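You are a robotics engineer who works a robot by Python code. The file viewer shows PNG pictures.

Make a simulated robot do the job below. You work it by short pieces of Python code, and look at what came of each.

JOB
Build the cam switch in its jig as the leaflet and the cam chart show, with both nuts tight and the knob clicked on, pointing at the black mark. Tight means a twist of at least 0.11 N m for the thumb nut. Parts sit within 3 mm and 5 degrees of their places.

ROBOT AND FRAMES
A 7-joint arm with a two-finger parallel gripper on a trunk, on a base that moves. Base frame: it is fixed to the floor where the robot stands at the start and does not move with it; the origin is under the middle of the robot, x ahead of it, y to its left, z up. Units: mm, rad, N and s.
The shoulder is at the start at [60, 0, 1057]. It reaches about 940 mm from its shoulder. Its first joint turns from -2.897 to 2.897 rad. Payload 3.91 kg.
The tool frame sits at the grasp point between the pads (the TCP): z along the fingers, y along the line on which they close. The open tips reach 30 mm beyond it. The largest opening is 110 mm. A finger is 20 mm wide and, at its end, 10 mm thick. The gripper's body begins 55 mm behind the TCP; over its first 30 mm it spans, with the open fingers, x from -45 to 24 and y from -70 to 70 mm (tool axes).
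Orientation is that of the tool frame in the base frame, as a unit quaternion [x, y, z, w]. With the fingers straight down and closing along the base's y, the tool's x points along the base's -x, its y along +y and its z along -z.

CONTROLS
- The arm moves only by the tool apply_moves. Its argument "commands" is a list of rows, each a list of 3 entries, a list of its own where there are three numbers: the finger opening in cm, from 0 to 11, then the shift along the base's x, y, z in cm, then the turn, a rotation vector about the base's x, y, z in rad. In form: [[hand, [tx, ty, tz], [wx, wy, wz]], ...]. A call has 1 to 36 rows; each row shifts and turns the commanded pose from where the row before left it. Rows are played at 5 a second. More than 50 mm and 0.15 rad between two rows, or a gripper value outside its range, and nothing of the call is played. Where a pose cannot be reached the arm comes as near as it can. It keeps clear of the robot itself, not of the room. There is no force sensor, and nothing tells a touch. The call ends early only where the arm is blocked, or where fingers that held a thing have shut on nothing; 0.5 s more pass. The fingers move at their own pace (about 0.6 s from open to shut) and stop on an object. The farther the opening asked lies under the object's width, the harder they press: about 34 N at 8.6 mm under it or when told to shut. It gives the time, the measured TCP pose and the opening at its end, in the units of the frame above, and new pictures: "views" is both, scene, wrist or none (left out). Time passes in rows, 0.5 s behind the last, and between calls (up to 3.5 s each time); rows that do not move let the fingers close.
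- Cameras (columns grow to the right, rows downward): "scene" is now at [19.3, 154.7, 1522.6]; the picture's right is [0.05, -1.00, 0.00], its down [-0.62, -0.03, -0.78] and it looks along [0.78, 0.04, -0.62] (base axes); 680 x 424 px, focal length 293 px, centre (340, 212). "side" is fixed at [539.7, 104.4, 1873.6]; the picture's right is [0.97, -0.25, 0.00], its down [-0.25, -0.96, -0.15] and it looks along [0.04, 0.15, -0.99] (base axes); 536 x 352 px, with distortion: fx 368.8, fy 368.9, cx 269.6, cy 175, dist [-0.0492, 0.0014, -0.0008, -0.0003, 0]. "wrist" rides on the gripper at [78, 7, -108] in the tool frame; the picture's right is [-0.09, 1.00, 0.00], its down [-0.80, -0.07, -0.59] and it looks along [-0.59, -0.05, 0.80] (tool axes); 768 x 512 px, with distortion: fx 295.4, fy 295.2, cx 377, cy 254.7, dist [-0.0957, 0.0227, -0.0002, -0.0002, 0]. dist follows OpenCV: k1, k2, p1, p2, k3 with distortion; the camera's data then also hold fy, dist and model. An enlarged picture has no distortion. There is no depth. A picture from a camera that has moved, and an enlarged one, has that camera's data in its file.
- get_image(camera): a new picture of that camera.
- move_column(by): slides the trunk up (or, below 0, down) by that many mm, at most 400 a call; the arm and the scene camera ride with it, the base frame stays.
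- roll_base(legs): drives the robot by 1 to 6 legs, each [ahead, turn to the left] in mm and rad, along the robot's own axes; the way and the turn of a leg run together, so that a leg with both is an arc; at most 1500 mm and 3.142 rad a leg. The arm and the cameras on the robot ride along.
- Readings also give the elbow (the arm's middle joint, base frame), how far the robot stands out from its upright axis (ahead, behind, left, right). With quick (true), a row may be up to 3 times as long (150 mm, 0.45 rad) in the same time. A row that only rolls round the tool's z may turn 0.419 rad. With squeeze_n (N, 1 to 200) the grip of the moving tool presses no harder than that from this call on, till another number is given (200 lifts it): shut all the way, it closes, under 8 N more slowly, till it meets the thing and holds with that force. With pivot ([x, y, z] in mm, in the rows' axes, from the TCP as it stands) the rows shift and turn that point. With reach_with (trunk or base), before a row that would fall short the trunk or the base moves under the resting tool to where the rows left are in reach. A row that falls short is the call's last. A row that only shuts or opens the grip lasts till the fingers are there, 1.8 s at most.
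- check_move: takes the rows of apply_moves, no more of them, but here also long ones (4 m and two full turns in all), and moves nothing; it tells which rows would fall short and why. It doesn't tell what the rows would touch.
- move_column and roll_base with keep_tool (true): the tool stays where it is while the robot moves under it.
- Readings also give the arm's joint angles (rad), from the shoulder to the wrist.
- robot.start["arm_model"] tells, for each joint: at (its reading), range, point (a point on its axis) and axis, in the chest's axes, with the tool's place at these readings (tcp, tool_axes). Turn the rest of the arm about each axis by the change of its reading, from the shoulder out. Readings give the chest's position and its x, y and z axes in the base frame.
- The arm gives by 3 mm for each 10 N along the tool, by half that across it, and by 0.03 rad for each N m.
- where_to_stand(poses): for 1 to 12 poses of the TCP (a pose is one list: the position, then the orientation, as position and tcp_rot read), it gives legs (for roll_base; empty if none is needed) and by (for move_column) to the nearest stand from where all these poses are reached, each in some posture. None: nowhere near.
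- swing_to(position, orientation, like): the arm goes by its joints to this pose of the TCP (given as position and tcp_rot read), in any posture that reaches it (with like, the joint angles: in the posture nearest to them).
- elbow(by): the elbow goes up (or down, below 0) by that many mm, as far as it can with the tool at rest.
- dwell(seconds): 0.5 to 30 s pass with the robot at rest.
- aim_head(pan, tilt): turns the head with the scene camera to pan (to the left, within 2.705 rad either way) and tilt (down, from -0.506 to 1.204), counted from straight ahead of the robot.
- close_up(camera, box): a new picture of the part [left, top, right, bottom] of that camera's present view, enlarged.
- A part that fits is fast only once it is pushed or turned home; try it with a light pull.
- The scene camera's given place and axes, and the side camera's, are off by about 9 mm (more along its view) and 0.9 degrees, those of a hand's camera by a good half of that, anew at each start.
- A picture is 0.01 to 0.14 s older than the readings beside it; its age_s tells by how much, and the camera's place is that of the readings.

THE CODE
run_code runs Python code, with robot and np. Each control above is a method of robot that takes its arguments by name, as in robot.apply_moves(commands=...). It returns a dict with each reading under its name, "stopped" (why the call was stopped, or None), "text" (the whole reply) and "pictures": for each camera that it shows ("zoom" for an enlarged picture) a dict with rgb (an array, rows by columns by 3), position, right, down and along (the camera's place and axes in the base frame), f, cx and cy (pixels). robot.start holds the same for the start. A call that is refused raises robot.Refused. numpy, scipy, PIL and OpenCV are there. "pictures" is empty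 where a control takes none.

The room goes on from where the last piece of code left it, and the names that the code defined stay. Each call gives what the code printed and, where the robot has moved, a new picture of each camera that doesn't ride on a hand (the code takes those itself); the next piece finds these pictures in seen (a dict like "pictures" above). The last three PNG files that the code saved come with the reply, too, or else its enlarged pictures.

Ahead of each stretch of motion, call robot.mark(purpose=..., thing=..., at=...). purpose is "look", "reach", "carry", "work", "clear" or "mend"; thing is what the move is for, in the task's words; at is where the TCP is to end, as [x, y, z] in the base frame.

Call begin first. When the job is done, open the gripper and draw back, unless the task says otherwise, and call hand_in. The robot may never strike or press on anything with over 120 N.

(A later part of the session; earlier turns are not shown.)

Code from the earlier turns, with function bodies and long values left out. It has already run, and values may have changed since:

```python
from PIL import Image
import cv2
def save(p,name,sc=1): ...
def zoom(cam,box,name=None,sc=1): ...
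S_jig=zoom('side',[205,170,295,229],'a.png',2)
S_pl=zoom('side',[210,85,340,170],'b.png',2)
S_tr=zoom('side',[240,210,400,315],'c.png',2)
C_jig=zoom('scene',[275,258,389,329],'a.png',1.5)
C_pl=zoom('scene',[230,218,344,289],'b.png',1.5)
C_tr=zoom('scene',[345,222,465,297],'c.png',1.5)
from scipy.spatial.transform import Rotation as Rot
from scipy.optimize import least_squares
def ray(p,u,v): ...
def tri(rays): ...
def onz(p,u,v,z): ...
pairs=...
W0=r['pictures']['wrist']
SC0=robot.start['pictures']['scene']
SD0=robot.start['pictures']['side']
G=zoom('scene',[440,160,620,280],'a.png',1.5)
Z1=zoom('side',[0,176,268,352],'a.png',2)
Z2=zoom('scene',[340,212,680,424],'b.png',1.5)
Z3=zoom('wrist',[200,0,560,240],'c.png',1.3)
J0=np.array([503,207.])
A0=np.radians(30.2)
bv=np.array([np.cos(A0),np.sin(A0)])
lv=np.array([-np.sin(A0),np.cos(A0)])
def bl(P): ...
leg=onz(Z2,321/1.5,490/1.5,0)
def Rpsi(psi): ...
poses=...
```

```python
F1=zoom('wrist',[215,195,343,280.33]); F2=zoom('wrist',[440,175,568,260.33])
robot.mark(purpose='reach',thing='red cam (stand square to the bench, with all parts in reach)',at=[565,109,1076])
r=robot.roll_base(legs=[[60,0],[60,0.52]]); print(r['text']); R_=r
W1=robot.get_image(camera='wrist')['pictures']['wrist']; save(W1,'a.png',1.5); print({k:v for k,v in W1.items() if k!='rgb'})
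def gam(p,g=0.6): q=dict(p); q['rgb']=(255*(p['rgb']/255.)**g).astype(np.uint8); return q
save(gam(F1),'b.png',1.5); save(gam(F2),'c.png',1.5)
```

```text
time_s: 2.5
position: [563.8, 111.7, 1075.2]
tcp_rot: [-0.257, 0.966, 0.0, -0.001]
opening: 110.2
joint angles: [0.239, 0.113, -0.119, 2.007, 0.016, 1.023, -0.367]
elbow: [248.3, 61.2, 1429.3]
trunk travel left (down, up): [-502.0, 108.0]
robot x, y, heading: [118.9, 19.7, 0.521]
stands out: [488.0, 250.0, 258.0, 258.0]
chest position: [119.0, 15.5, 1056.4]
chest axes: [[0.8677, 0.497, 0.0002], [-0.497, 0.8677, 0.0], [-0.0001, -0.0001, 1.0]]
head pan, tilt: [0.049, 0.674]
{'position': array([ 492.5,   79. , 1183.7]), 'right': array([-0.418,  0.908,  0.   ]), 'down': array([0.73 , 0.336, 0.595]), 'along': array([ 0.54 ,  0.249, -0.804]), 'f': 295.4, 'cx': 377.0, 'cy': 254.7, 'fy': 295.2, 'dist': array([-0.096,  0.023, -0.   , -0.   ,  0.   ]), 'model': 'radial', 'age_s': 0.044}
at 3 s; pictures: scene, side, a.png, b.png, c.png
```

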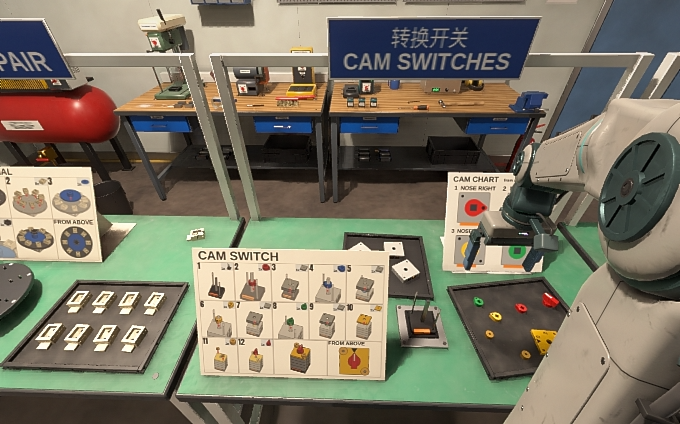

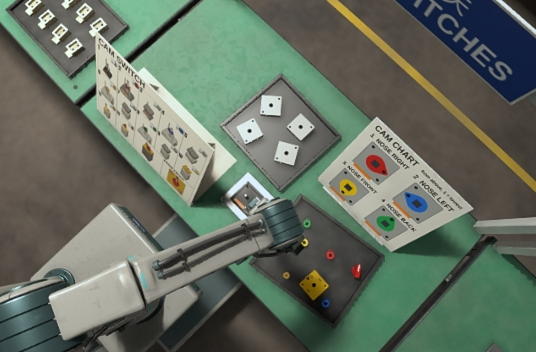

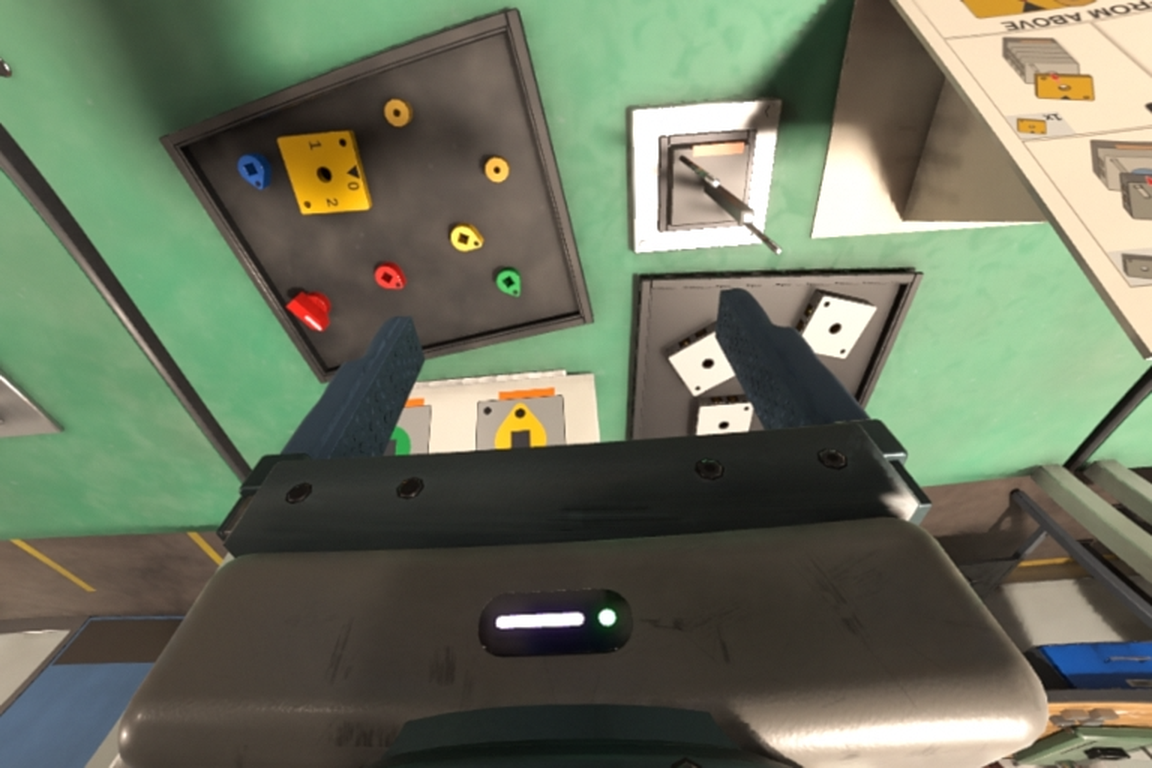

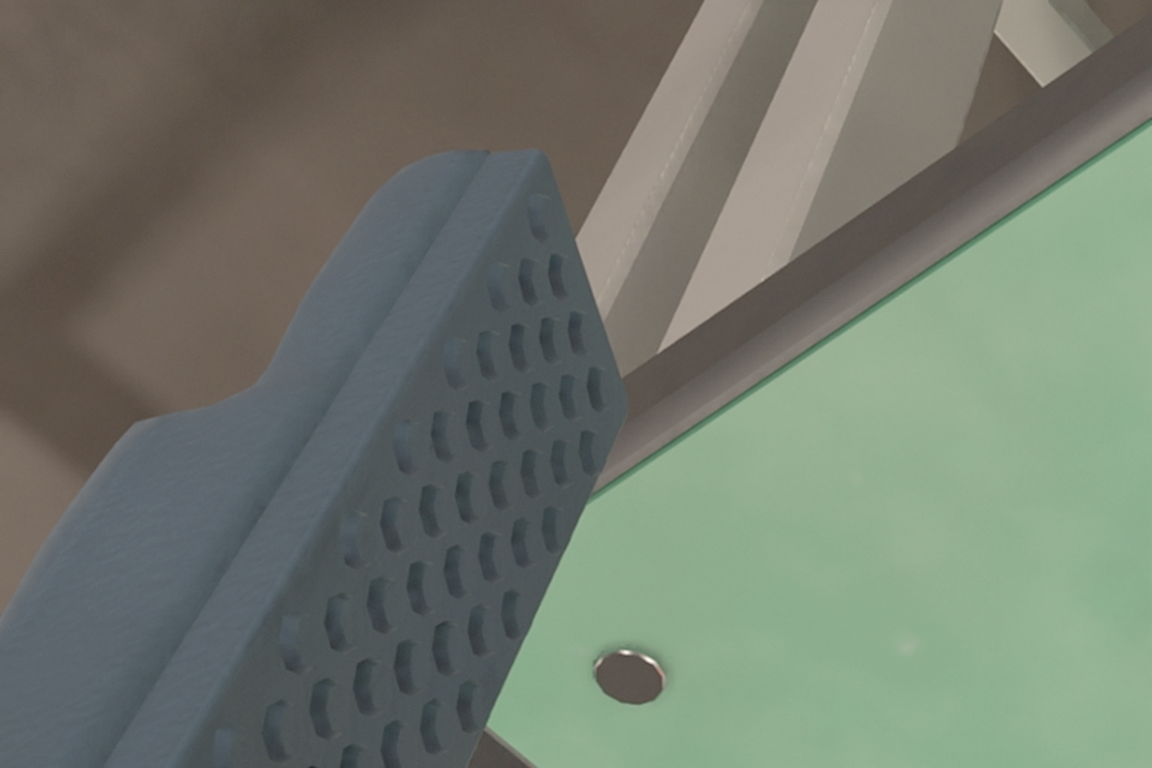

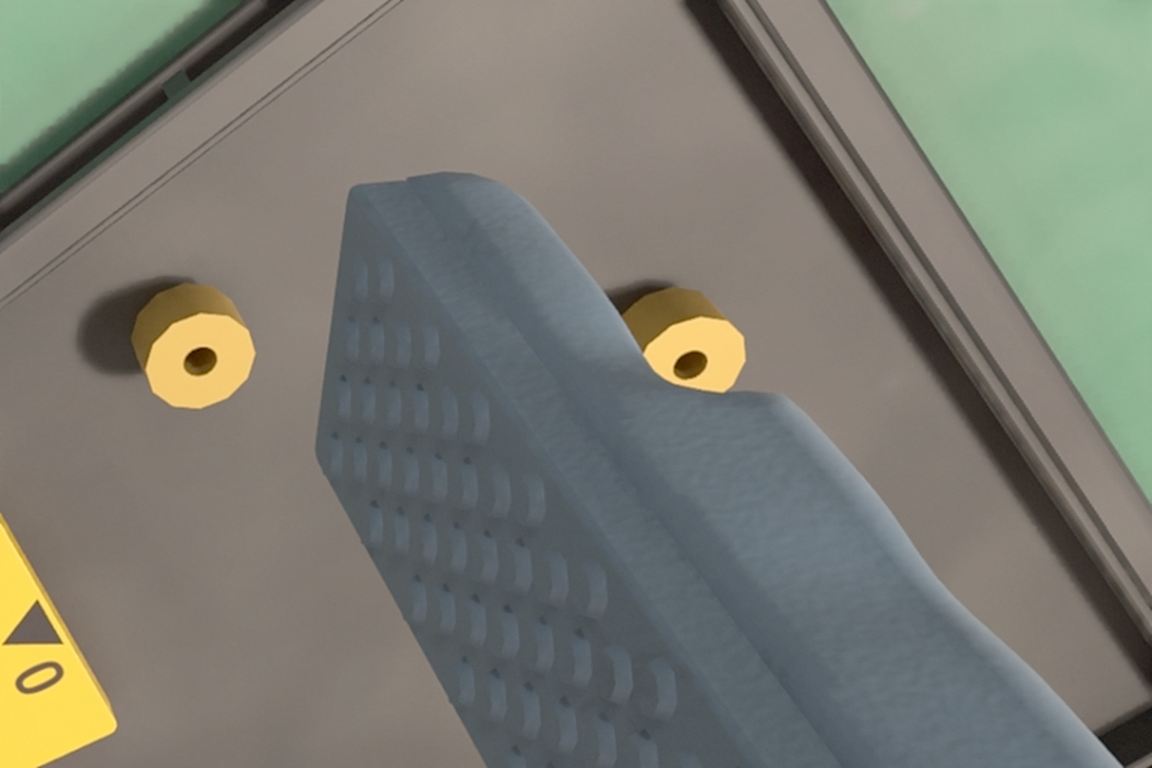

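```python
import time
SZ={'wrist':(768,512),'scene':(680,424),'side':(536,352)}
def mosaic(cam,box,mag=6):
    w,h=SZ[cam]; tw,th=w/mag,h/mag
    nx=max(1,int(np.ceil((box[2]-box[0]-tw)/(tw*0.85)))+1); ny=max(1,int(np.ceil((box[3]-box[1]-th)/(th*0.85)))+1)
    tiles=[]
    for x in np.linspace(box[0],max(box[0],box[2]-tw),nx):
        for y in np.linspace(box[1],max(box[1],box[3]-th),ny):
            x_=min(max(0,x),w-tw);y_=min(max(0,y),h-th)
            tiles.append(zoom(cam,[x_,y_,x_+tw,y_+th]))
    f={'wrist':295.4,'scene':293.,'side':368.8}[cam]*mag
    x0=min(-t['cx']/t['f'] for t in tiles);x1=max((t['rgb'].shape[1]-t['cx'])/t['f'] for t in tiles)
    y0=min(-t['cy']/t['f'] for t in tiles);y1=max((t['rgb'].shape[0]-t['cy'])/t['f'] for t in tiles)
    Wd,Hd=int((x1-x0)*f),int((y1-y0)*f); cx,cy=-x0*f,-y0*f
    acc=np.zeros((Hd,Wd,3),np.float32);ws=np.zeros((Hd,Wd),np.float32)
    for t in tiles:
        s=f/t['f'];M=np.array([[s,0,cx-s*t['cx']],[0,s,cy-s*t['cy']]])
        hh,ww=t['rgb'].shape[:2]
        wt=np.minimum(np.minimum(np.arange(hh),np.arange(hh)[::-1])[:,None],np.minimum(np.arange(ww),np.arange(ww)[::-1])[None,:]).clip(0,50).astype(np.float32)
        wv=cv2.warpAffine(wt,M,(Wd,Hd)); acc+=cv2.warpAffine(t['rgb'].astype(np.float32),M,(Wd,Hd),flags=cv2.INTER_CUBIC,borderMode=cv2.BORDER_REPLICATE)*wv[...,None]; ws+=wv
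    p={k:tiles[0][k] for k in ('position','right','down','along')}; p.update(f=f,cx=cx,cy=cy,cam=cam,rgb=(acc/np.maximum(ws,1e-3)[...,None]).clip(0,255).astype(np.uint8))
    p['tcp']=np.array(R_['position']);p['q']=np.array(R_['tcp_rot']);p['joints']=np.array(R_['joint angles']);p['chest']=np.array(R_['chest position']);p['opening']=R_['opening']
    return p
t=time.time()
zoom('scene',[195,320,309,391],'a.png',1.5)
V={}
V['w1']=mosaic('wrist',[150,55,600,295]); V['c1']=mosaic('scene',[345,235,565,375]); V['s1']=mosaic('side',[215,85,385,320])
print(time.time()-t,[v['rgb'].shape for v in V.values()])
save(V['w1'],'b.png',0.5); save(V['c1'],'c.png',1)
```

```text
35.487117290496826 [(1572, 2974, 3), (839, 1320, 3), (1426, 1041, 3)]
at 3 s; pictures: a.png, b.png, c.png
```

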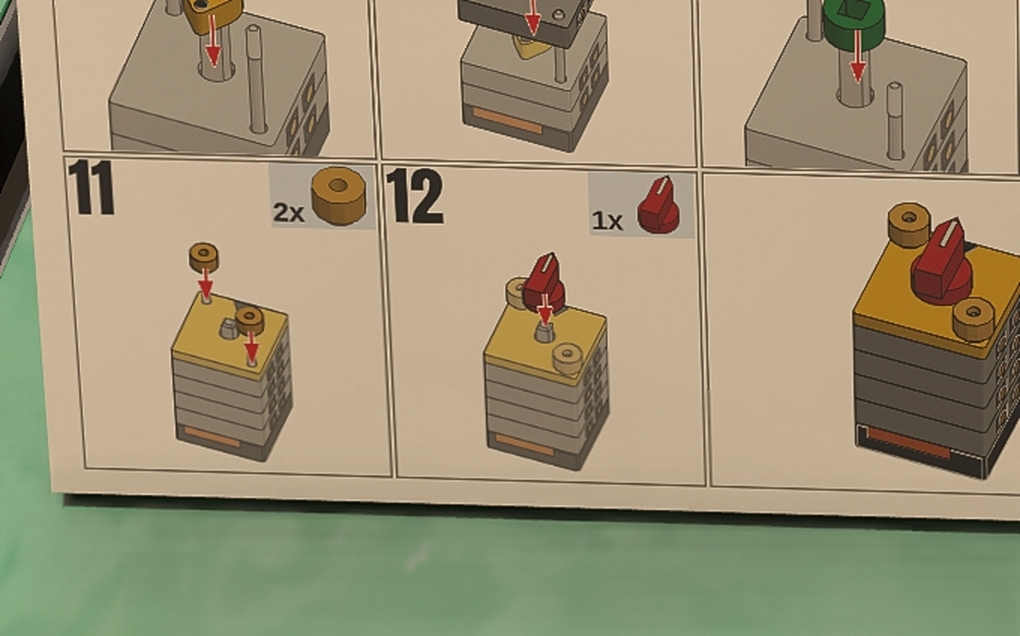

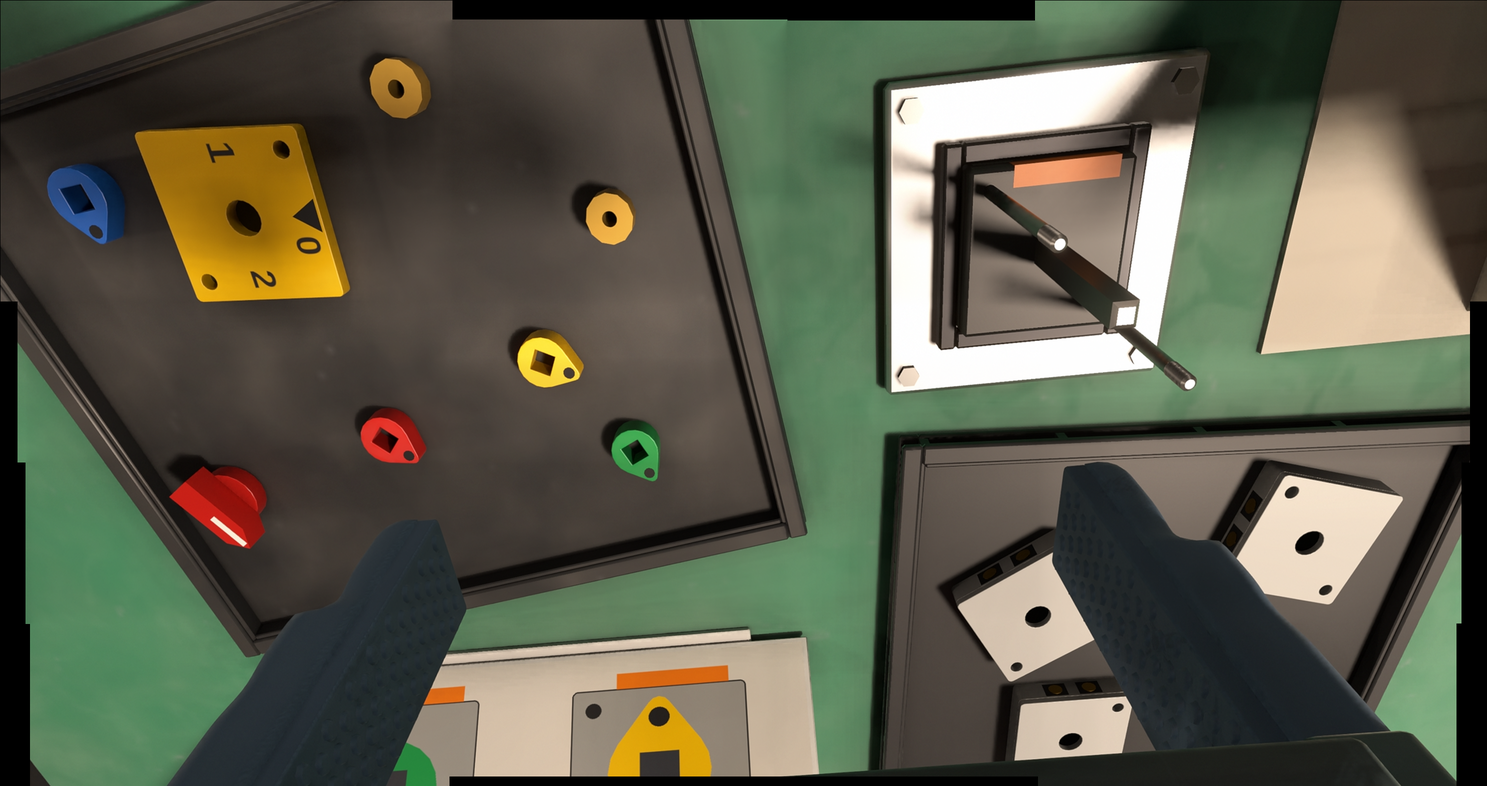

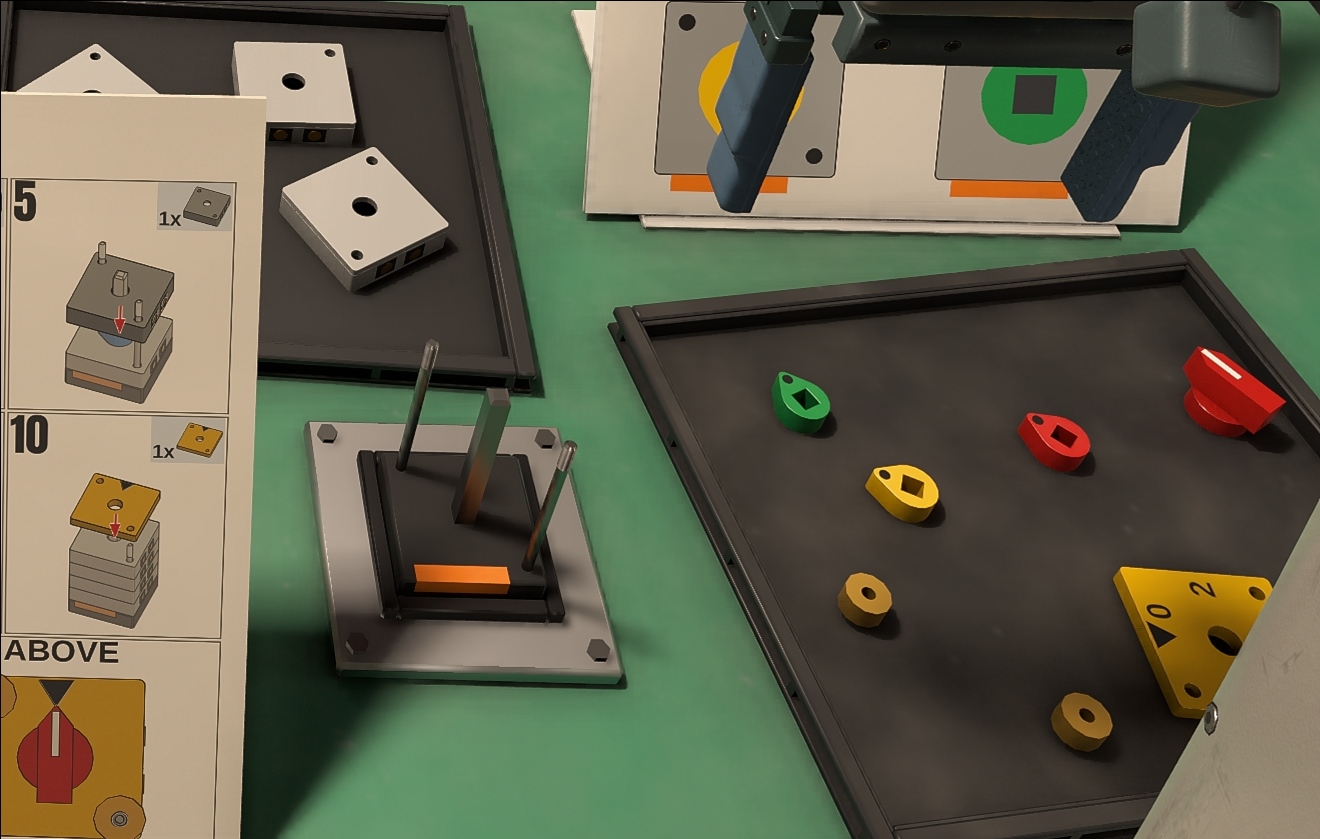

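```python
def camR(p):
    M=np.array([p['right'],p['down'],p['along']]).T; U,_,Vt=np.linalg.svd(M); return U@Vt
def nrm(p,u,v,s=1): 
    return np.array([((u+.5)/s-.5-p['cx'])/p['f'],((v+.5)/s-.5-p['cy'])/p['f']])
for p,tcp,q in [(W0,robot.start['position'],robot.start['tcp_rot']),(W1,R_['position'],R_['tcp_rot'])]:
    Rt=Rot.from_quat(q).as_matrix(); print(Rt.T@(p['position']-tcp)); print((Rt.T@camR(p)).T)
Rc0=Rot.from_quat(R_['tcp_rot']).as_matrix().T@camR(W1)
fo=[nrm(F1,543,147,1.5),nrm(F1,628,410,1.5),nrm(F2,350,185,1.5),nrm(F2,314,452,1.5)]
fe=[nrm(F1,180,767,1.5),nrm(F1,468,767,1.5),nrm(F2,752,767,1.5),nrm(F2,487,767,1.5)]
def fres(x):
    R=Rot.from_rotvec(x[3:6]).as_matrix()@Rc0; t=x[:3]; res=[]
    for i,(sx,sy) in enumerate([(1,-1),(-1,-1),(1,1),(-1,1)]):
        c=R.T@(np.array([sx*x[6],sy*55.05,30])-t); res+=list((c[:2]/c[2]-fo[i])*1772/2)
        c=R.T@(np.array([sx*x[11],sy*55.05,x[7+i]])-t); res+=list((c[:2]/c[2]-fe[i])*1772/4)
    return np.r_[res,x[3:6]/0.006,(t-[78,7,-108])/3.5]
s=least_squares(fres,[78,7,-108,0,0,0,10,0,0,0,0,10]); print(s.x,s.fun)
obs=[]
for k,(a,u,v,b,u2,v2) in pairs.items():
    if k in('rodBLb','rodFRb'): continue
    obs+=[('s',k,nrm(a,u,v,2)),('c0',k,nrm(b,u2,v2,1.5))]
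for k,(u,v) in {'rodBL':(1189,383),'rodFR':(1060,243),'shaft':(1126,316),'boltBR':(907,375),'boltFR':(910,110),'boltFL':(1187,80),'green':(636,452),'yellow':(543,362),'red':(385,440),'blue':(76,198),'nut1':(609,218),'nut2':(396,88),'cover':(243,217),'cv1':(281,149),'cv2':(209,282),'knobtip':(244,544),'knobmid':(213,518),'pl1':(1037,616),'pl2':(1071,741),'pl4':(1309,542)}.items(): obs.append(('w1',k,nrm(V['w1'],u,v,.5)))
for k,(u,v) in {'rodBL':(433,342),'rodFR':(571,444),'shaft':(499,395),'boltBL':(327,432),'boltBR':(546,437),'boltFR':(599,648),'boltFL':(357,641),'green':(805,398),'yellow':(913,486),'red':(1065,434),'nut1':(869,593),'nut2':(1087,715),'cv1':(1192,690),'cv2':(1256,593),'knobtip':(1203,350),'knobmid':(1239,378),'pl1':(365,206),'pl2':(293,81)}.items(): obs.append(('c1',k,nrm(V['c1'],u,v)))
obs.append(('s','pl4',nrm(S_pl,326,379,2)))
names=sorted({o[1] for o in obs}); cams={'s':SD0,'c0':SC0,'c1':V['c1']}
Rt=Rot.from_quat(R_['tcp_rot']).as_matrix(); tc=s.x[:3].copy(); Rc=Rot.from_rotvec(s.x[3:6]).as_matrix()@Rc0
pri={k:(p['position'],camR(p),6,0.01) for k,p in cams.items()}; pri['w1']=(np.array(R_['position'])+Rt@tc,Rt@Rc,1,0.004)
ck=list(pri)
def bres(x):
    res=[];C={}
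    for i,k in enumerate(ck):
        d=x[6*i:6*i+6];C[k]=(pri[k][0]+d[:3],Rot.from_rotvec(d[3:]).as_matrix()@pri[k][1]);res+=list(d[:3]/pri[k][2])+list(d[3:]/pri[k][3])
    P=dict(zip(names,x[24:].reshape(-1,3)))
    for c,k,uv in obs:
        q=C[c][1].T@(P[k]-C[c][0]);res+=list((q[:2]/q[2]-uv)*1772)
    for g in (['green','yellow','red','blue'],['boltBL','boltBR','boltFR','boltFL'],['pl1','pl2','pl4'],['nut1','nut2']):
        z=np.array([P[k][2] for k in g]);res+=list((z-z.mean())/0.1)
    return np.array(res)
sb=least_squares(bres,np.r_[np.zeros(24),np.tile([600,100,840.],len(names))],x_scale='jac')
print(sb.x[:24].reshape(4,6),np.std(sb.fun)); P0=dict(zip(names,sb.x[24:].reshape(-1,3)))
for k in names: print(k,P0[k])
```

```text
[  78.912    5.942 -106.8  ]
[[-0.088  0.996 -0.001]
 [-0.801 -0.071 -0.594]
 [-0.592 -0.051  0.804]]
[  78.333    7.109 -108.345]
[[-0.089  0.996  0.   ]
 [-0.8   -0.071 -0.596]
 [-0.594 -0.053  0.803]]
[  78.871    6.217 -110.971   -0.007    0.       0.001    9.596  -26.986   -5.503  -28.188   -3.547    9.613] [-0.299  0.706 -0.148 -0.087  0.428 -0.84  -0.14  -0.063  0.034 -0.572 -0.165  0.113  0.268  0.668 -0.174  0.095 -1.108  0.068  0.2    0.249 -0.224 -0.849]
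[[ 3.403 -2.728  6.684  0.002 -0.007  0.002]
 [ 3.767  8.554 -8.569  0.007  0.004 -0.006]
 [-2.406  9.388 -8.571  0.004  0.007 -0.005]
 [-0.132 -0.423  0.29  -0.001  0.001  0.005]] 0.49739509517915964
blue [ 653.484 -126.648  812.473]
boltBL [530.55  280.947 808.365]
boltBR [580.366 195.897 808.361]
boltFL [445.677 231.662 808.388]
boltFR [495.631 146.194 808.368]
cover [635.441 -70.343 808.122]
cv1 [605.291 -60.324 807.865]
cv2 [666.334 -80.128 807.738]
green [660.484 101.81  812.478]
knobmid [765.218 -61.78  825.001]
knobtip [772.369 -46.82  826.271]
nut1 [574.463  58.78  815.046]
nut2 [566.505 -23.627 815.041]
pl1 [656.358 316.019 816.519]
pl2 [718.059 383.401 816.535]
pl4 [567.061 408.601 816.523]
red [702.025  -1.293 812.485]
rodBL [520.93  244.604 913.186]
rodFR [504.666 182.871 913.364]
shaft [512.993 214.027 911.554]
yellow [639.137  51.984 812.472]
at 3 s; pictures: none, as the robot has not moved
```

```python
def setpose(p,o,R): p['o']=np.array(o,float);p['R']=R
for i,k in enumerate(ck):
    d=sb.x[6*i:6*i+6];o,R=pri[k][0]+d[:3],Rot.from_rotvec(d[3:]).as_matrix()@pri[k][1]
    for p in {'s':[V['s1'],S_jig,S_pl,S_tr,Z1],'c0':[C_jig,C_pl,C_tr,G],'c1':[V['c1']],'w1':[V['w1']]}[k]: setpose(p,o,R)
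def proj(p,X):
    c=(np.atleast_2d(X)-p['o'])@p['R']; return c[:,:2]/c[:,2:]*p['f']+[p['cx'],p['cy']]
def unproj(p,u,v,z):
    d=p['R']@np.array([(u-p['cx'])/p['f'],(v-p['cy'])/p['f'],1]); return p['o']+d*(z-p['o'][2])/d[2]
def rect(p,C,yaw=0,half=20,n=400,grid=5):
    g=(np.arange(n)-(n-1)/2)*2*half/n; U,Wv=np.meshgrid(g,-g);a=np.radians(yaw)
    X=np.stack([C[0]+U*np.cos(a)-Wv*np.sin(a),C[1]+U*np.sin(a)+Wv*np.cos(a),C[2]+0*U],-1).reshape(-1,3)
    uv=proj(p,X).reshape(n,n,2).astype(np.float32); im=cv2.remap(p['rgb'],uv[...,0],uv[...,1],cv2.INTER_CUBIC)
    if grid:
        ov=im.copy()
        for t in np.arange(-int(half/grid),int(half/grid)+1)*grid:
            k=int(round(t*n/2/half+(n-1)/2)); col=(255,255,255) if t else (0,255,255)
            cv2.line(ov,(k,0),(k,n),col,1);cv2.line(ov,(0,k),(n,k),col,1)
        im=cv2.addWeighted(im,.7,ov,.3,0)
    return im
yaw0={'red':75.5,'blue':38,'yellow':95,'green':53}
Image.fromarray(np.vstack([np.hstack([rect(V[v],P0[k],yaw0[k],n=360,half=18) for k in yaw0]) for v in('w1','s1')])).save('a.png')
Image.fromarray(np.hstack([rect(V['w1'],P0['cover'],118,35,490),rect(V['s1'],P0['pl1'],-27,35,490),rect(V['w1'],P0['shaft'],30.2,35,490)])).save('b.png')
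```

```text
at 3 s; pictures: a.png, b.png
```

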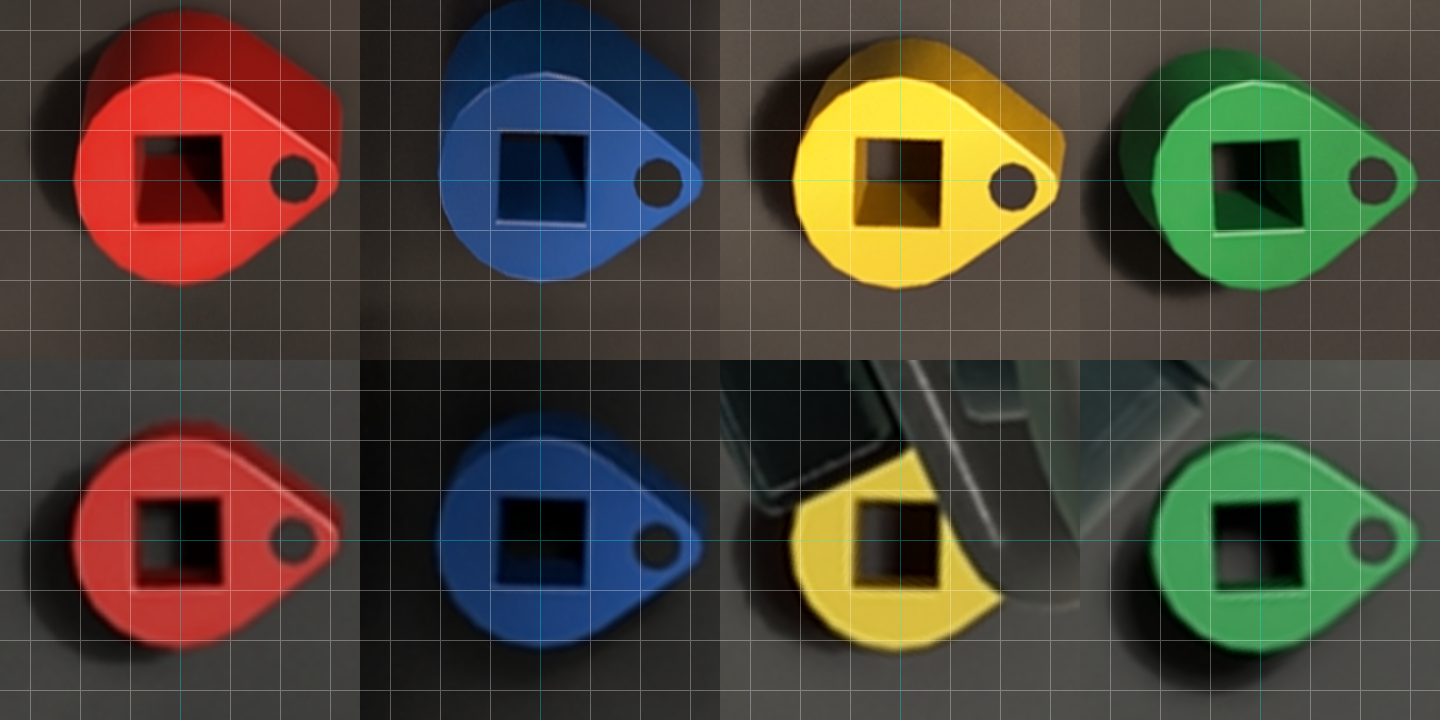

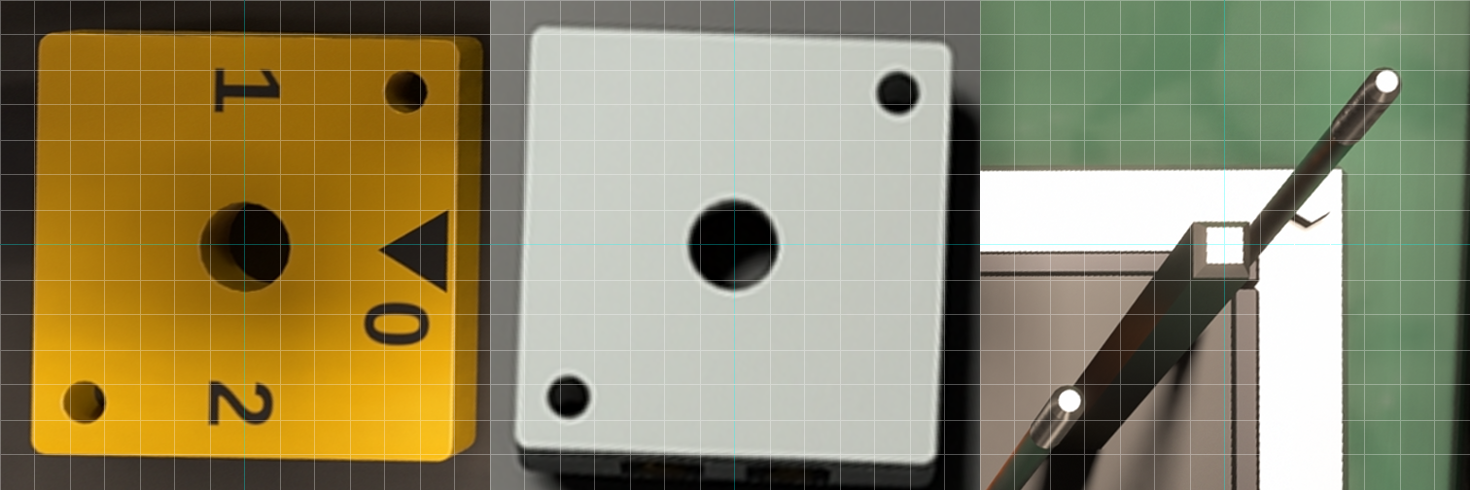

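```python
LOG=[]
CMD={'p':np.array([563.7,111.6,1075.4]),'R':Rot.from_quat(R_['tcp_rot']),'g':11.0}
def psi_of(R): 
    x=-R.as_matrix()[:,0]; return np.degrees(np.arctan2(x[1],x[0]))
CMD['psi']=psi_of(CMD['R'])
def play(rows,**kw):
    global R_
    rows=[[float(g),[float(a) for a in t],[float(a) for a in w]] for g,t,w in rows]
    for i in range(0,len(rows),36):
        part=rows[i:i+36]
        r=robot.apply_moves(commands=part,**kw); R_=r
        for g,t,w in part:
            CMD['p']=CMD['p']+np.array(t)*10; CMD['R']=Rot.from_rotvec(w)*CMD['R']; CMD['g']=g; CMD['psi']+=np.degrees(w[2])
        LOG.append((dict(CMD),{k:v for k,v in r.items() if k!='pictures'}))
        dR=(Rot.from_quat(r['tcp_rot'])*CMD['R'].inv()).as_rotvec()
        print('t',r['time_s'],'cmd',CMD['p'].round(2),round(CMD['psi'],2),'meas-cmd',(r['position']-CMD['p']).round(1),dR.round(4),'open',r['opening'],'q',r['joint angles'],'chest z',r['chest position'][2],'stopped',r['stopped'])
        if r['stopped']: print(r['text']); break
    return r
def path(wps,blend=40,vmax=45,wmax=0.145,acc=0.34):
    # wps: list of (xyz, psi deg, opening cm); rounded corners, eased ends
    pts=[np.r_[CMD['p'],CMD['psi'],CMD['g']]]+[np.r_[p,a,g] for p,a,g in wps]
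    dense=[pts[0]]
    for i in range(1,len(pts)):
        if i==len(pts)-1: dense+=list(np.linspace(dense[-1],pts[i],60)[1:]);break
        a,b,c=pts[i-1],pts[i],pts[i+1]; bd=blend[i-1] if hasattr(blend,'__len__') else blend
        la,lc=np.linalg.norm((b-a)[:3]),np.linalg.norm((c-b)[:3])
        s=b+(a-b)*min(0.5,bd/max(la,1e-6));e=b+(c-b)*min(0.5,bd/max(lc,1e-6))
        dense+=list(np.linspace(dense[-1],s,60)[1:])
        dense+=[(1-t)**2*s+2*t*(1-t)*b+t*t*e for t in np.linspace(0,1,40)[1:]]
    D=np.array(dense);d=np.diff(D,axis=0)
    cost=np.maximum(np.linalg.norm(d[:,:3],axis=1)/vmax,np.abs(np.radians(d[:,3]))/wmax)+1e-9
    S=np.r_[0,np.cumsum(cost)];n=1
    while True:
        v=np.minimum(1,np.minimum(np.arange(1,n+1),np.arange(n,0,-1))*acc)
        if v.sum()>=S[-1]:break
        n+=1
    s=np.r_[0,np.cumsum(v)]*S[-1]/v.sum()
    Q=np.array([np.interp(s,S,D[:,k]) for k in range(5)]).T;dq=np.diff(Q,axis=0)
    return [[round(Q[i+1,4],3),dq[i,:3]/10,[0,0,np.radians(dq[i,3])]] for i in range(n)]
robot.mark(purpose='reach',thing='red cam',at=[702,-1,834])
play(path([((695,5,960),73,4.0),((702,-1.3,875),76,4.0)]))
V['w2']=mosaic('wrist',[200,20,600,295]); save(V['w2'],'a.png',0.5)
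```

```text
t 5.0 cmd [702.   -1.3 875. ] 76.0 meas-cmd [-2.   1.9 -0.7] [0.004 0.003 0.003] open 40.2 q [0.588, 0.71, -0.023, 1.724, 0.023, 0.71, -1.433] chest z 1056.4 stopped None
at 5 s; pictures: scene, side, a.png
```

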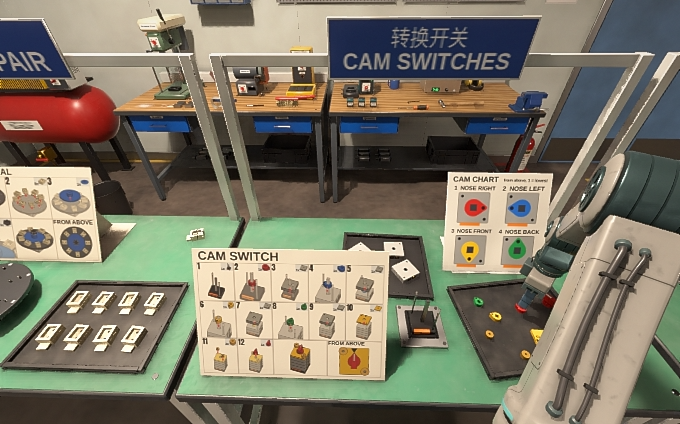

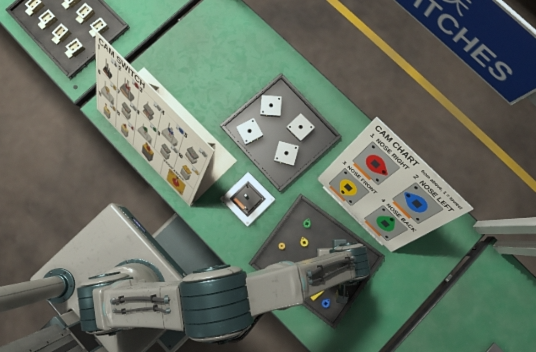

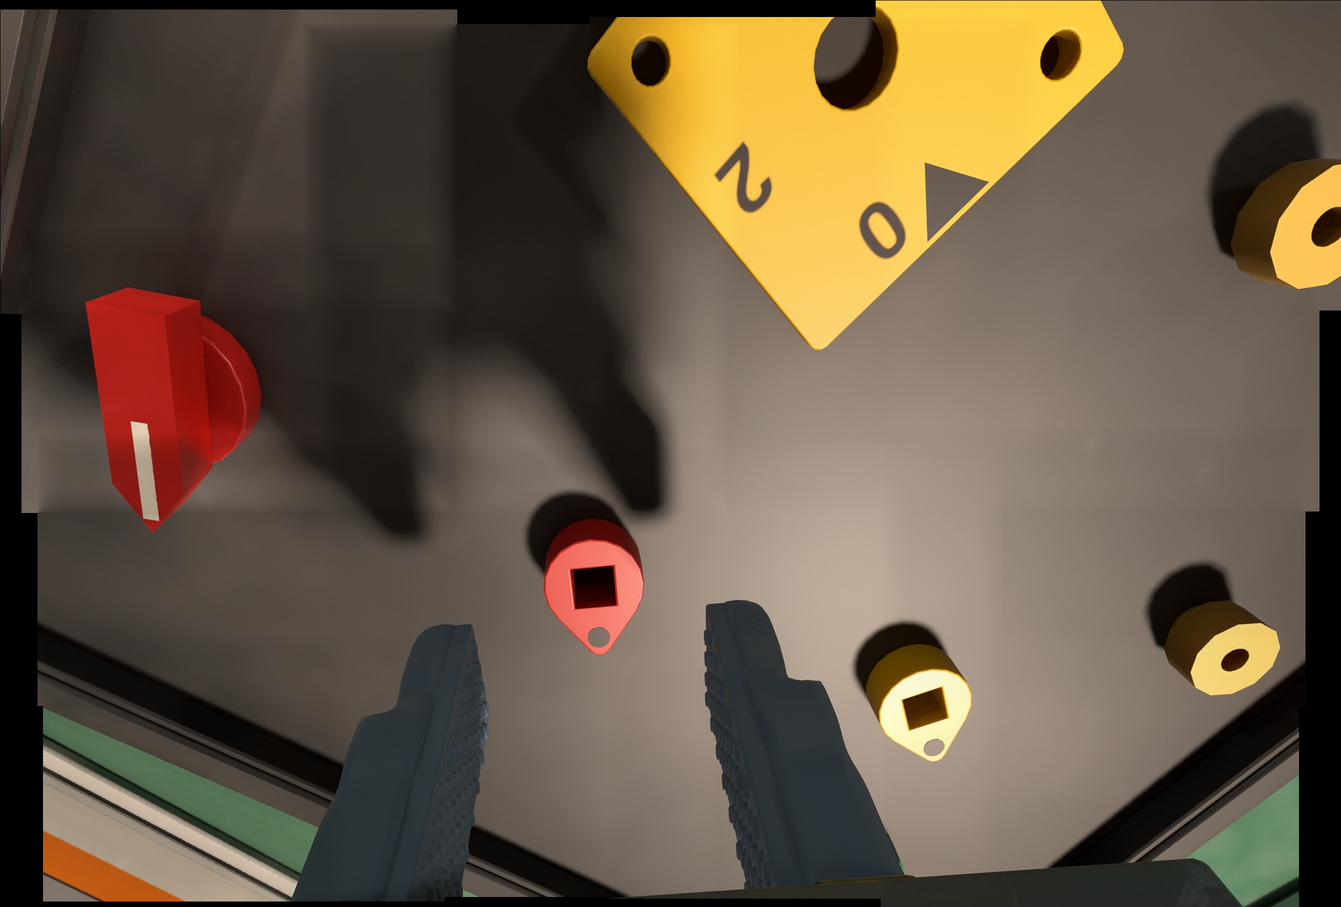

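```python
from scipy.ndimage import map_coordinates, gaussian_filter1d
PAR={};PRI={};OBJ={};EDG={};FAC={}
def addpar(k,x,sig): PAR[k]=np.array(x,float);PRI[k]=(np.array(x,float),np.array(sig,float)*np.ones(len(x)))
def rv(v): return cv2.Rodrigues(np.array(v,float))[0]
addpar('mount',[78,7,-108,0,0,0],[3.5]*3+[.006]*3); PAR['mount']=s.x[:6].copy()
addpar('fing',s.x[6:],100)
FAC['fing']=(['mount','fing'],lambda P: fres(np.r_[P['mount'],P['fing']])[:16],False)
def addview(k,p,key=None):
    V[k]=p;p['key']=key or k
    if p.get('cam')=='wrist':
        Rt=Rot.from_matrix([Rot.from_quat(p['q']).as_matrix(),camR(p)@Rc0.T]).mean().as_matrix()
        p['Rt']=Rt;p['pt']=(p['tcp']+p['position']-Rt@np.array([78.3,6.9,-108]))/2
        if p['key'] not in PAR: addpar(p['key'],np.zeros(6),[.5]*3+[.0012]*3)
    elif p['key'] not in PAR: addpar(p['key'],np.zeros(6),[7]*3+[.01]*3)
def toolpose(k,P=PAR): p=V[k];d=P[p['key']];return p['pt']+d[:3],rv(d[3:])@p['Rt']
def campose(k,P=PAR):
    p=V[k]
    if p.get('cam')=='wrist':
        t,R=toolpose(k,P);m=P['mount'];return t+R@m[:3],R@rv(m[3:])@Rc0
    d=P[p['key']]
    if 'R0' not in p:p['R0']=camR(p)
    return p['position']+d[:3],rv(d[3:])@p['R0']
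def sync():
    for k in V:
        if 'key' in V[k]: setpose(V[k],*campose(k))
def circ(c,r,n,a0=0,a1=360):
    a=np.radians(a0+(a1-a0)*(np.arange(n)+.5)/n); return np.c_[c[0]+r*np.cos(a),c[1]+r*np.sin(a),c[2]+0*a,-np.sin(a),np.cos(a),0*a]
def seg(a,b,n,m=0.12):
    a=np.array(a,float);b=np.array(b,float);t=np.linspace(m,1-m,n)[:,None]; return np.c_[a+(b-a)*t,np.tile((b-a)/np.linalg.norm(b-a),(n,1))]
def poly(pts,n,m=.12): return np.vstack([seg(pts[i],pts[(i+1)%len(pts)],n,m) for i in range(len(pts))])
def sq(h,z,n,m=.12): return poly([(h,h,z),(-h,h,z),(-h,-h,z),(h,-h,z)],n,m)
def ngon(c,r,k,n,a0=0): return poly([(c[0]+r*np.cos(a),c[1]+r*np.sin(a),c[2]) for a in np.radians(a0+np.arange(k)*360/k)],n,.25)
SH={'cam':lambda s: np.vstack([sq(s[0],0,8),circ((s[1],0,s[4]),s[2],24),circ((0,0,0),s[3],36,65,295)]),
 'plate':lambda s: np.vstack([circ((0,0,0),s[0],32),circ((s[1],s[1],0),s[2],24),circ((-s[1],-s[1],0),s[2],24),sq(s[3],0,12)]),
 'cover':lambda s: np.vstack([circ((0,0,0),s[0],32),circ((s[1],s[1],0),s[2],24),circ((-s[1],-s[1],0),s[2],24),sq(s[3],0,12),poly([(s[4],0,.1),(s[5],s[6],.1),(s[5],-s[6],.1)],8)]),
 'nut':lambda s: np.vstack([circ((0,0,0),s[0],24),ngon((0,0,0),s[1],12,3)]),
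 'jig':lambda s: np.vstack([sq(s[0],0,6,.2),circ((s[1],s[1],s[3]),s[2],16),circ((-s[1],-s[1],s[3]),s[2],16)]),
 'bolt':lambda s: ngon((0,0,0),s[0],6,4)}
addpar('S_cam',[4.4,11.4,2.4,10.4,0.1],[.3,.3,.3,.3,.15]);addpar('S_plate',[6.5,22.5,3,30],.4);addpar('S_cover',[6.5,22.5,3,30,19,29,6],.4);addpar('S_nut',[2.6,8.5],.5);addpar('S_jig',[2.5,22.5,1.5,1.8],.4);addpar('S_bolt',[4.2],.5)
def addobj(k,typ,pos,yaw,held=False,tilt=None):
    OBJ[k]=(typ,held); tl=tilt or (0.02 if held else 0.001); addpar(k,[*pos,np.radians(yaw),0,0],[30,30,30,.5,tl,tl])
FLIP=np.diag([-1.,1,-1])   # held parts: frame with x = -tool x, z up
def objpose(ob,k=None,P=PAR):
    x=P[ob];R=rv([x[4],x[5],0])@rv([0,0,x[3]]);t=x[:3]
    if OBJ[ob][1]:
        tt,Rt=toolpose(V[k].get('tool',k),P);return tt+Rt@FLIP@t,Rt@FLIP@R
    return t,R
def oproj(k,ob,P=PAR,tang=False):
    typ=OBJ[ob][0];L=SH[typ](P['S_'+typ]);t,R=objpose(ob,k,P);o,Rc_=campose(k,P);p=V[k]
    def f(X): c=(X@R.T+t-o)@Rc_;return c[:,:2]/c[:,2:]*p['f']+[p['cx'],p['cy']]
    uv=f(L[:,:3])
    if not tang:return uv
    d=f(L[:,:3]+.01*L[:,3:])-uv;d/=np.linalg.norm(d,axis=1)[:,None];return uv,d
def measure(k,ob,rng=5,thr=4,use=None,sig=0.7):
    p=V[k];uv,d=oproj(k,ob,tang=True);n=np.c_[d[:,1],-d[:,0]];st=.5;ts=np.arange(-rng-3,rng+3.01,st)
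    X=uv[:,None,None,:]+ts[None,:,None,None]*n[:,None,None,:]+np.array([-1.5,0,1.5])[None,None,:,None]*d[:,None,None,:]
    I=np.stack([map_coordinates(p['rgb'][...,c],[X[...,1],X[...,0]],order=1,output=float,mode='nearest').mean(2) for c in range(3)],-1)
    g=np.linalg.norm(gaussian_filter1d(I,1.6,axis=1,order=1),axis=2)/st
    pk=(g>=np.roll(g,1,1))&(g>=np.roll(g,-1,1))&(np.abs(ts)<=rng)
    sc=g*pk*np.exp(-.5*(ts/(rng*.7))**2);j=sc.argmax(1).clip(1,len(ts)-2);i=np.arange(len(j))
    a,b,c=g[i,j-1],g[i,j],g[i,j+1];off=ts[j]+st*(.5*(a-c)/np.minimum(a-2*b+c,-1e-9)).clip(-1,1)
    H,W=p['rgb'].shape[:2];ok=(b>thr)&(sc.max(1)>0)&(uv[:,0]>rng+4)&(uv[:,0]<W-rng-4)&(uv[:,1]>rng+4)&(uv[:,1]<H-rng-4)
    if use is not None: m=np.zeros(len(ok),bool);m[use]=True;ok&=m
    m=(uv+off[:,None]*n)[ok];nn=n[ok];EDG[k,ob]=m
    keys=[p['key'],ob,'S_'+OBJ[ob][0]]+(['mount'] if p.get('cam')=='wrist' else [])+([V[p['tool']]['key']] if 'tool' in p and OBJ[ob][1] else [])
    FAC[k,ob]=(keys,lambda P:((oproj(k,ob,P)[ok]-m)*nn).sum(1)/sig,True)
COV={}
def solve(free=None,it=6):
    free=list(PAR) if free is None else list(dict.fromkeys(free));ix={};n=0
    for k in free: ix[k]=np.arange(n,n+len(PAR[k]));n+=len(PAR[k])
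    for _ in range(it):
        H=np.zeros((n,n));g=np.zeros(n)
        for k in free: w=1/PRI[k][1]**2;H[ix[k],ix[k]]+=w;g[ix[k]]+=w*(PAR[k]-PRI[k][0])
        for keys,f,rob in FAC.values():
            ks=[k for k in keys if k in ix]
            if not ks: continue
            r=f(PAR)
            if len(r)==0: continue
            J=[]
            for k in ks:
                for i in range(len(PAR[k])):
                    PAR[k][i]+=1e-5;J.append((f(PAR)-r)/1e-5);PAR[k][i]-=1e-5
            J=np.array(J).T;w=0.3/(1+r**2) if rob else np.ones(len(r));ii=np.concatenate([ix[k] for k in ks])
            H[np.ix_(ii,ii)]+=J.T@(J*w[:,None]);g[ii]+=J.T@(w*r)
        d=-np.linalg.solve(H,g)
        for k in free: PAR[k]+=d[ix[k]]
    sd=np.sqrt(np.diag(np.linalg.inv(H)))
    for k in free: COV[k]=sd[ix[k]]
    sync()
def click(k,ob,loc,u,v,s=1,sig=2):
    uv=np.array([(u+.5)/s-.5,(v+.5)/s-.5]);p=V[k];loc=np.array(loc,float)
    def f(P):
        t,R=objpose(ob,k,P);o,Rc_=campose(k,P);c=(R@loc+t-o)@Rc_;return (c[:2]/c[2]*p['f']+[p['cx'],p['cy']]-uv)/sig
    FAC['click',k,ob,tuple(loc)]=([p['key'],ob]+(['mount'] if p.get('cam')=='wrist' else []),f,False)
def unclick():
    for k in [k for k in FAC if k[0]=='click']: del FAC[k]
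def overlay(k,obs_,n=360,pad=15):
    obs_=[obs_] if isinstance(obs_,str) else obs_
    uv=np.vstack([oproj(k,o) for o in obs_]);c=(uv.max(0)+uv.min(0))/2;h=(uv.max(0)-uv.min(0)).max()/2+pad;sc=n/2/h
    M=np.array([[sc,0,n/2-sc*c[0]],[0,sc,n/2-sc*c[1]]]);im=cv2.warpAffine(V[k]['rgb'],M,(n,n),flags=cv2.INTER_CUBIC)
    for q in uv*sc+M[:,2]: cv2.circle(im,(int(q[0]*16),int(q[1]*16)),16,(0,255,255),-1,cv2.LINE_AA,4)
    cv2.putText(im,k+' '+obs_[0],(3,14),0,.5,(255,0,255));return im
def sheet(prs,name,n=300,cols=5):
    ims=[overlay(k,o,n) for k,o in prs];cols=min(cols,len(ims));ims+=[ims[0]*0]*(-len(ims)%cols)
    Image.fromarray(np.vstack([np.hstack(ims[i:i+cols]) for i in range(0,len(ims),cols)])).save(name)
for k,p,key in [('w1',V['w1'],None),('w2',V['w2'],None),('c1',V['c1'],None),('s1',V['s1'],'s'),('sj',S_jig,'s'),('st',S_tr,'s'),('cj',C_jig,'c0'),('cp',C_pl,'c0'),('ct',C_tr,'c0')]: addview(k,p,key)
for i,k in enumerate(ck[:3]): PAR[k]=sb.x[6*i:6*i+6].copy()
for k,a in {'red':76,'blue':36,'yellow':93,'green':55.5}.items(): addobj(k,'cam',P0[k],a)
addobj('cover','cover',P0['cover'],117);addobj('jig','jig',P0['shaft'],30.2);addobj('nut1','nut',P0['nut1'],0);addobj('nut2','nut',P0['nut2'],0)
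for k,(a,b) in {'plA':((705,518),(551,605)),'plB':((834,347),(658,345)),'plC':((568,113),(436,222)),'plD':((351,298),(299,461))}.items():
    A_,B_=unproj(S_pl,a[0]/2,a[1]/2,816.5),unproj(S_pl,b[0]/2,b[1]/2,816.5);d=A_-B_;addobj(k,'plate',(A_+B_)/2,np.degrees(np.arctan2(d[1],d[0]))-45)
LM={'rodBL':('jig',(22.5,22.5,1.8)),'rodFR':('jig',(-22.5,-22.5,1.8)),'shaft':('jig',(0,0,0)),'cv1':('cover',(22.5,22.5,0)),'cv2':('cover',(-22.5,-22.5,0)),'pl1':('plA',(0,0,0)),'pl2':('plB',(0,0,0)),'pl4':('plD',(0,0,0))}
for c,k,uv in obs:
    ob,loc=LM.get(k,(k,(0,0,0)));vk={'s':'s1','c0':'cj'}.get(c,c)
    if ob in OBJ: click(vk,ob,loc,uv[0]*V[vk]['f']+V[vk]['cx'],uv[1]*V[vk]['f']+V[vk]['cy'],sig=1)
for k,(u,v) in {'red':(594,587),'yellow':(925,708),'nut1':(1235,659),'nut2':(1329,227),'cv1':(1060,54),'cv2':(651,61)}.items(): click('w2',*LM.get(k,(k,(0,0,0))),u,v,.5)
solve()
def rep(keys):
    for k in keys:
        x=PAR[k].copy();sd=COV.get(k,0*x).copy()
        if k in OBJ: x[3:]=np.degrees(x[3:]);sd[3:]=np.degrees(sd[3:])
        print(k,x.round(4 if k not in OBJ else 2),'+-',sd.round(3))
rep(['mount','w1','w2','red','jig'])
def nutyaw(k,ob):
    best=[]
    for a in range(0,30,1):
        PAR[ob][3]=np.radians(a);measure(k,ob,4);best.append(np.log1p(FAC[k,ob][1](PAR)**2).mean())
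    PAR[ob][3]=PRI[ob][0][3]=np.radians(np.argmin(best))
nutyaw('w1','nut1');nutyaw('w1','nut2')
prs=[(v,o) for v,os in {'w1':'red blue yellow green cover nut1 nut2 jig plA plD','w2':'red yellow nut1 cover','c1':'red yellow green nut1 nut2 plA plB','s1':'red blue green cover nut2 plA plB plC plD','sj':'jig','ct':'red blue yellow green cover nut1 nut2','cp':'plA'}.items() for o in os.split()]
for rng in (5,3,2.5):
    for v,o in prs: measure(v,o,rng)
    solve(it=4)
rep(PAR);sheet(prs[:20],'a.png');sheet(prs[20:],'b.png')
```

```text
mount [  78.395    5.607 -111.433   -0.009    0.004   -0.001] +- [0.33  0.352 0.308 0.002 0.002 0.002]
w1 [-0.45   0.006  0.021  0.     0.001  0.   ] +- [0.429 0.436 0.434 0.001 0.001 0.001]
w2 [ 0.389 -0.084  0.035 -0.    -0.     0.   ] +- [0.436 0.445 0.441 0.001 0.001 0.001]
red [699.37  -0.53 813.96  76.     0.     0.  ] +- [ 0.512  0.479  0.731 28.648  0.057  0.057]
jig [512.4  214.1  912.93  30.07  -0.     0.  ] +- [0.508 0.56  0.805 0.184 0.057 0.057]
mount [  78.403    5.812 -111.446   -0.008    0.005   -0.001] +- [0.234 0.281 0.26  0.001 0.002 0.002]
fing [  9.594 -27.267  -5.743 -28.31   -3.707   9.523] +- [0.101 0.414 0.504 0.418 0.52  0.226]
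S_cam [ 4.405 11.468  2.38  10.4    0.243] +- [0.017 0.039 0.019 0.023 0.066]
S_plate [ 6.322 22.485  2.933 29.96 ] +- [0.034 0.049 0.029 0.056]
S_cover [ 6.365 22.453  2.978 29.943 19.028 28.971  5.969] +- [0.021 0.036 0.014 0.047 0.105 0.059 0.066]
S_nut [2.757 9.077] +- [0.022 0.022]
S_jig [ 2.581 22.477  1.532  1.651] +- [0.04  0.051 0.033 0.135]
S_bolt [4.2] +- [0.5]
w1 [-0.67   0.231  0.152 -0.     0.     0.001] +- [0.4   0.403 0.393 0.001 0.001 0.001]
w2 [ 0.604 -0.328 -0.076 -0.     0.    -0.   ] +- [0.405 0.41  0.398 0.001 0.001 0.001]
c1 [ 0.649 11.483 -9.479  0.004  0.008 -0.01 ] +- [1.138 1.444 1.219 0.001 0.001 0.002]
s [ 5.847 -2.91   2.825  0.003 -0.004 -0.002] +- [1.769 1.714 1.248 0.002 0.002 0.002]
c0 [ 7.466 10.383 -9.353  0.007  0.006 -0.01 ] +- [1.213 1.527 1.282 0.001 0.002 0.002]
red [699.69  -0.82 813.74  76.42   0.01  -0.  ] +- [0.436 0.415 0.583 0.253 0.057 0.057]
blue [ 651.21 -125.18  813.64   35.75    0.     -0.  ] +- [0.511 0.459 0.628 0.423 0.057 0.057]
yellow [637.58  52.32 813.94  93.27   0.01  -0.  ] +- [0.404 0.407 0.575 0.252 0.057 0.057]
green [658.96 101.56 813.79  55.27   0.     0.  ] +- [0.432 0.424 0.61  0.413 0.057 0.057]
cover [633.41 -69.07 809.81 116.84   0.02   0.02] +- [0.452 0.422 0.585 0.103 0.054 0.053]
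jig [512.35 213.85 913.6   30.18  -0.01   0.  ] +- [0.467 0.525 0.578 0.122 0.057 0.057]
nut1 [573.    59.57 817.2    0.63  -0.     0.  ] +- [0.399 0.424 0.578 1.246 0.057 0.057]
nut2 [564.89 -22.56 817.02  33.59  -0.    -0.  ] +- [0.418 0.429 0.587 1.668 0.057 0.057]
plA [654.9  315.02 819.11 -29.49   0.    -0.  ] +- [0.631 0.604 0.716 0.141 0.055 0.055]
plB [716.35 381.22 819.29 -60.12  -0.     0.  ] +- [0.757 0.711 0.817 0.204 0.057 0.057]
plC [648.31 468.82 817.74 -18.84  -0.    -0.  ] +- [0.902 1.258 2.894 0.227 0.057 0.057]
plD [566.54 407.38 819.19  13.95   0.01   0.  ] +- [0.75  0.759 0.802 0.135 0.054 0.056]
at 5 s; pictures: a.png, b.png
```

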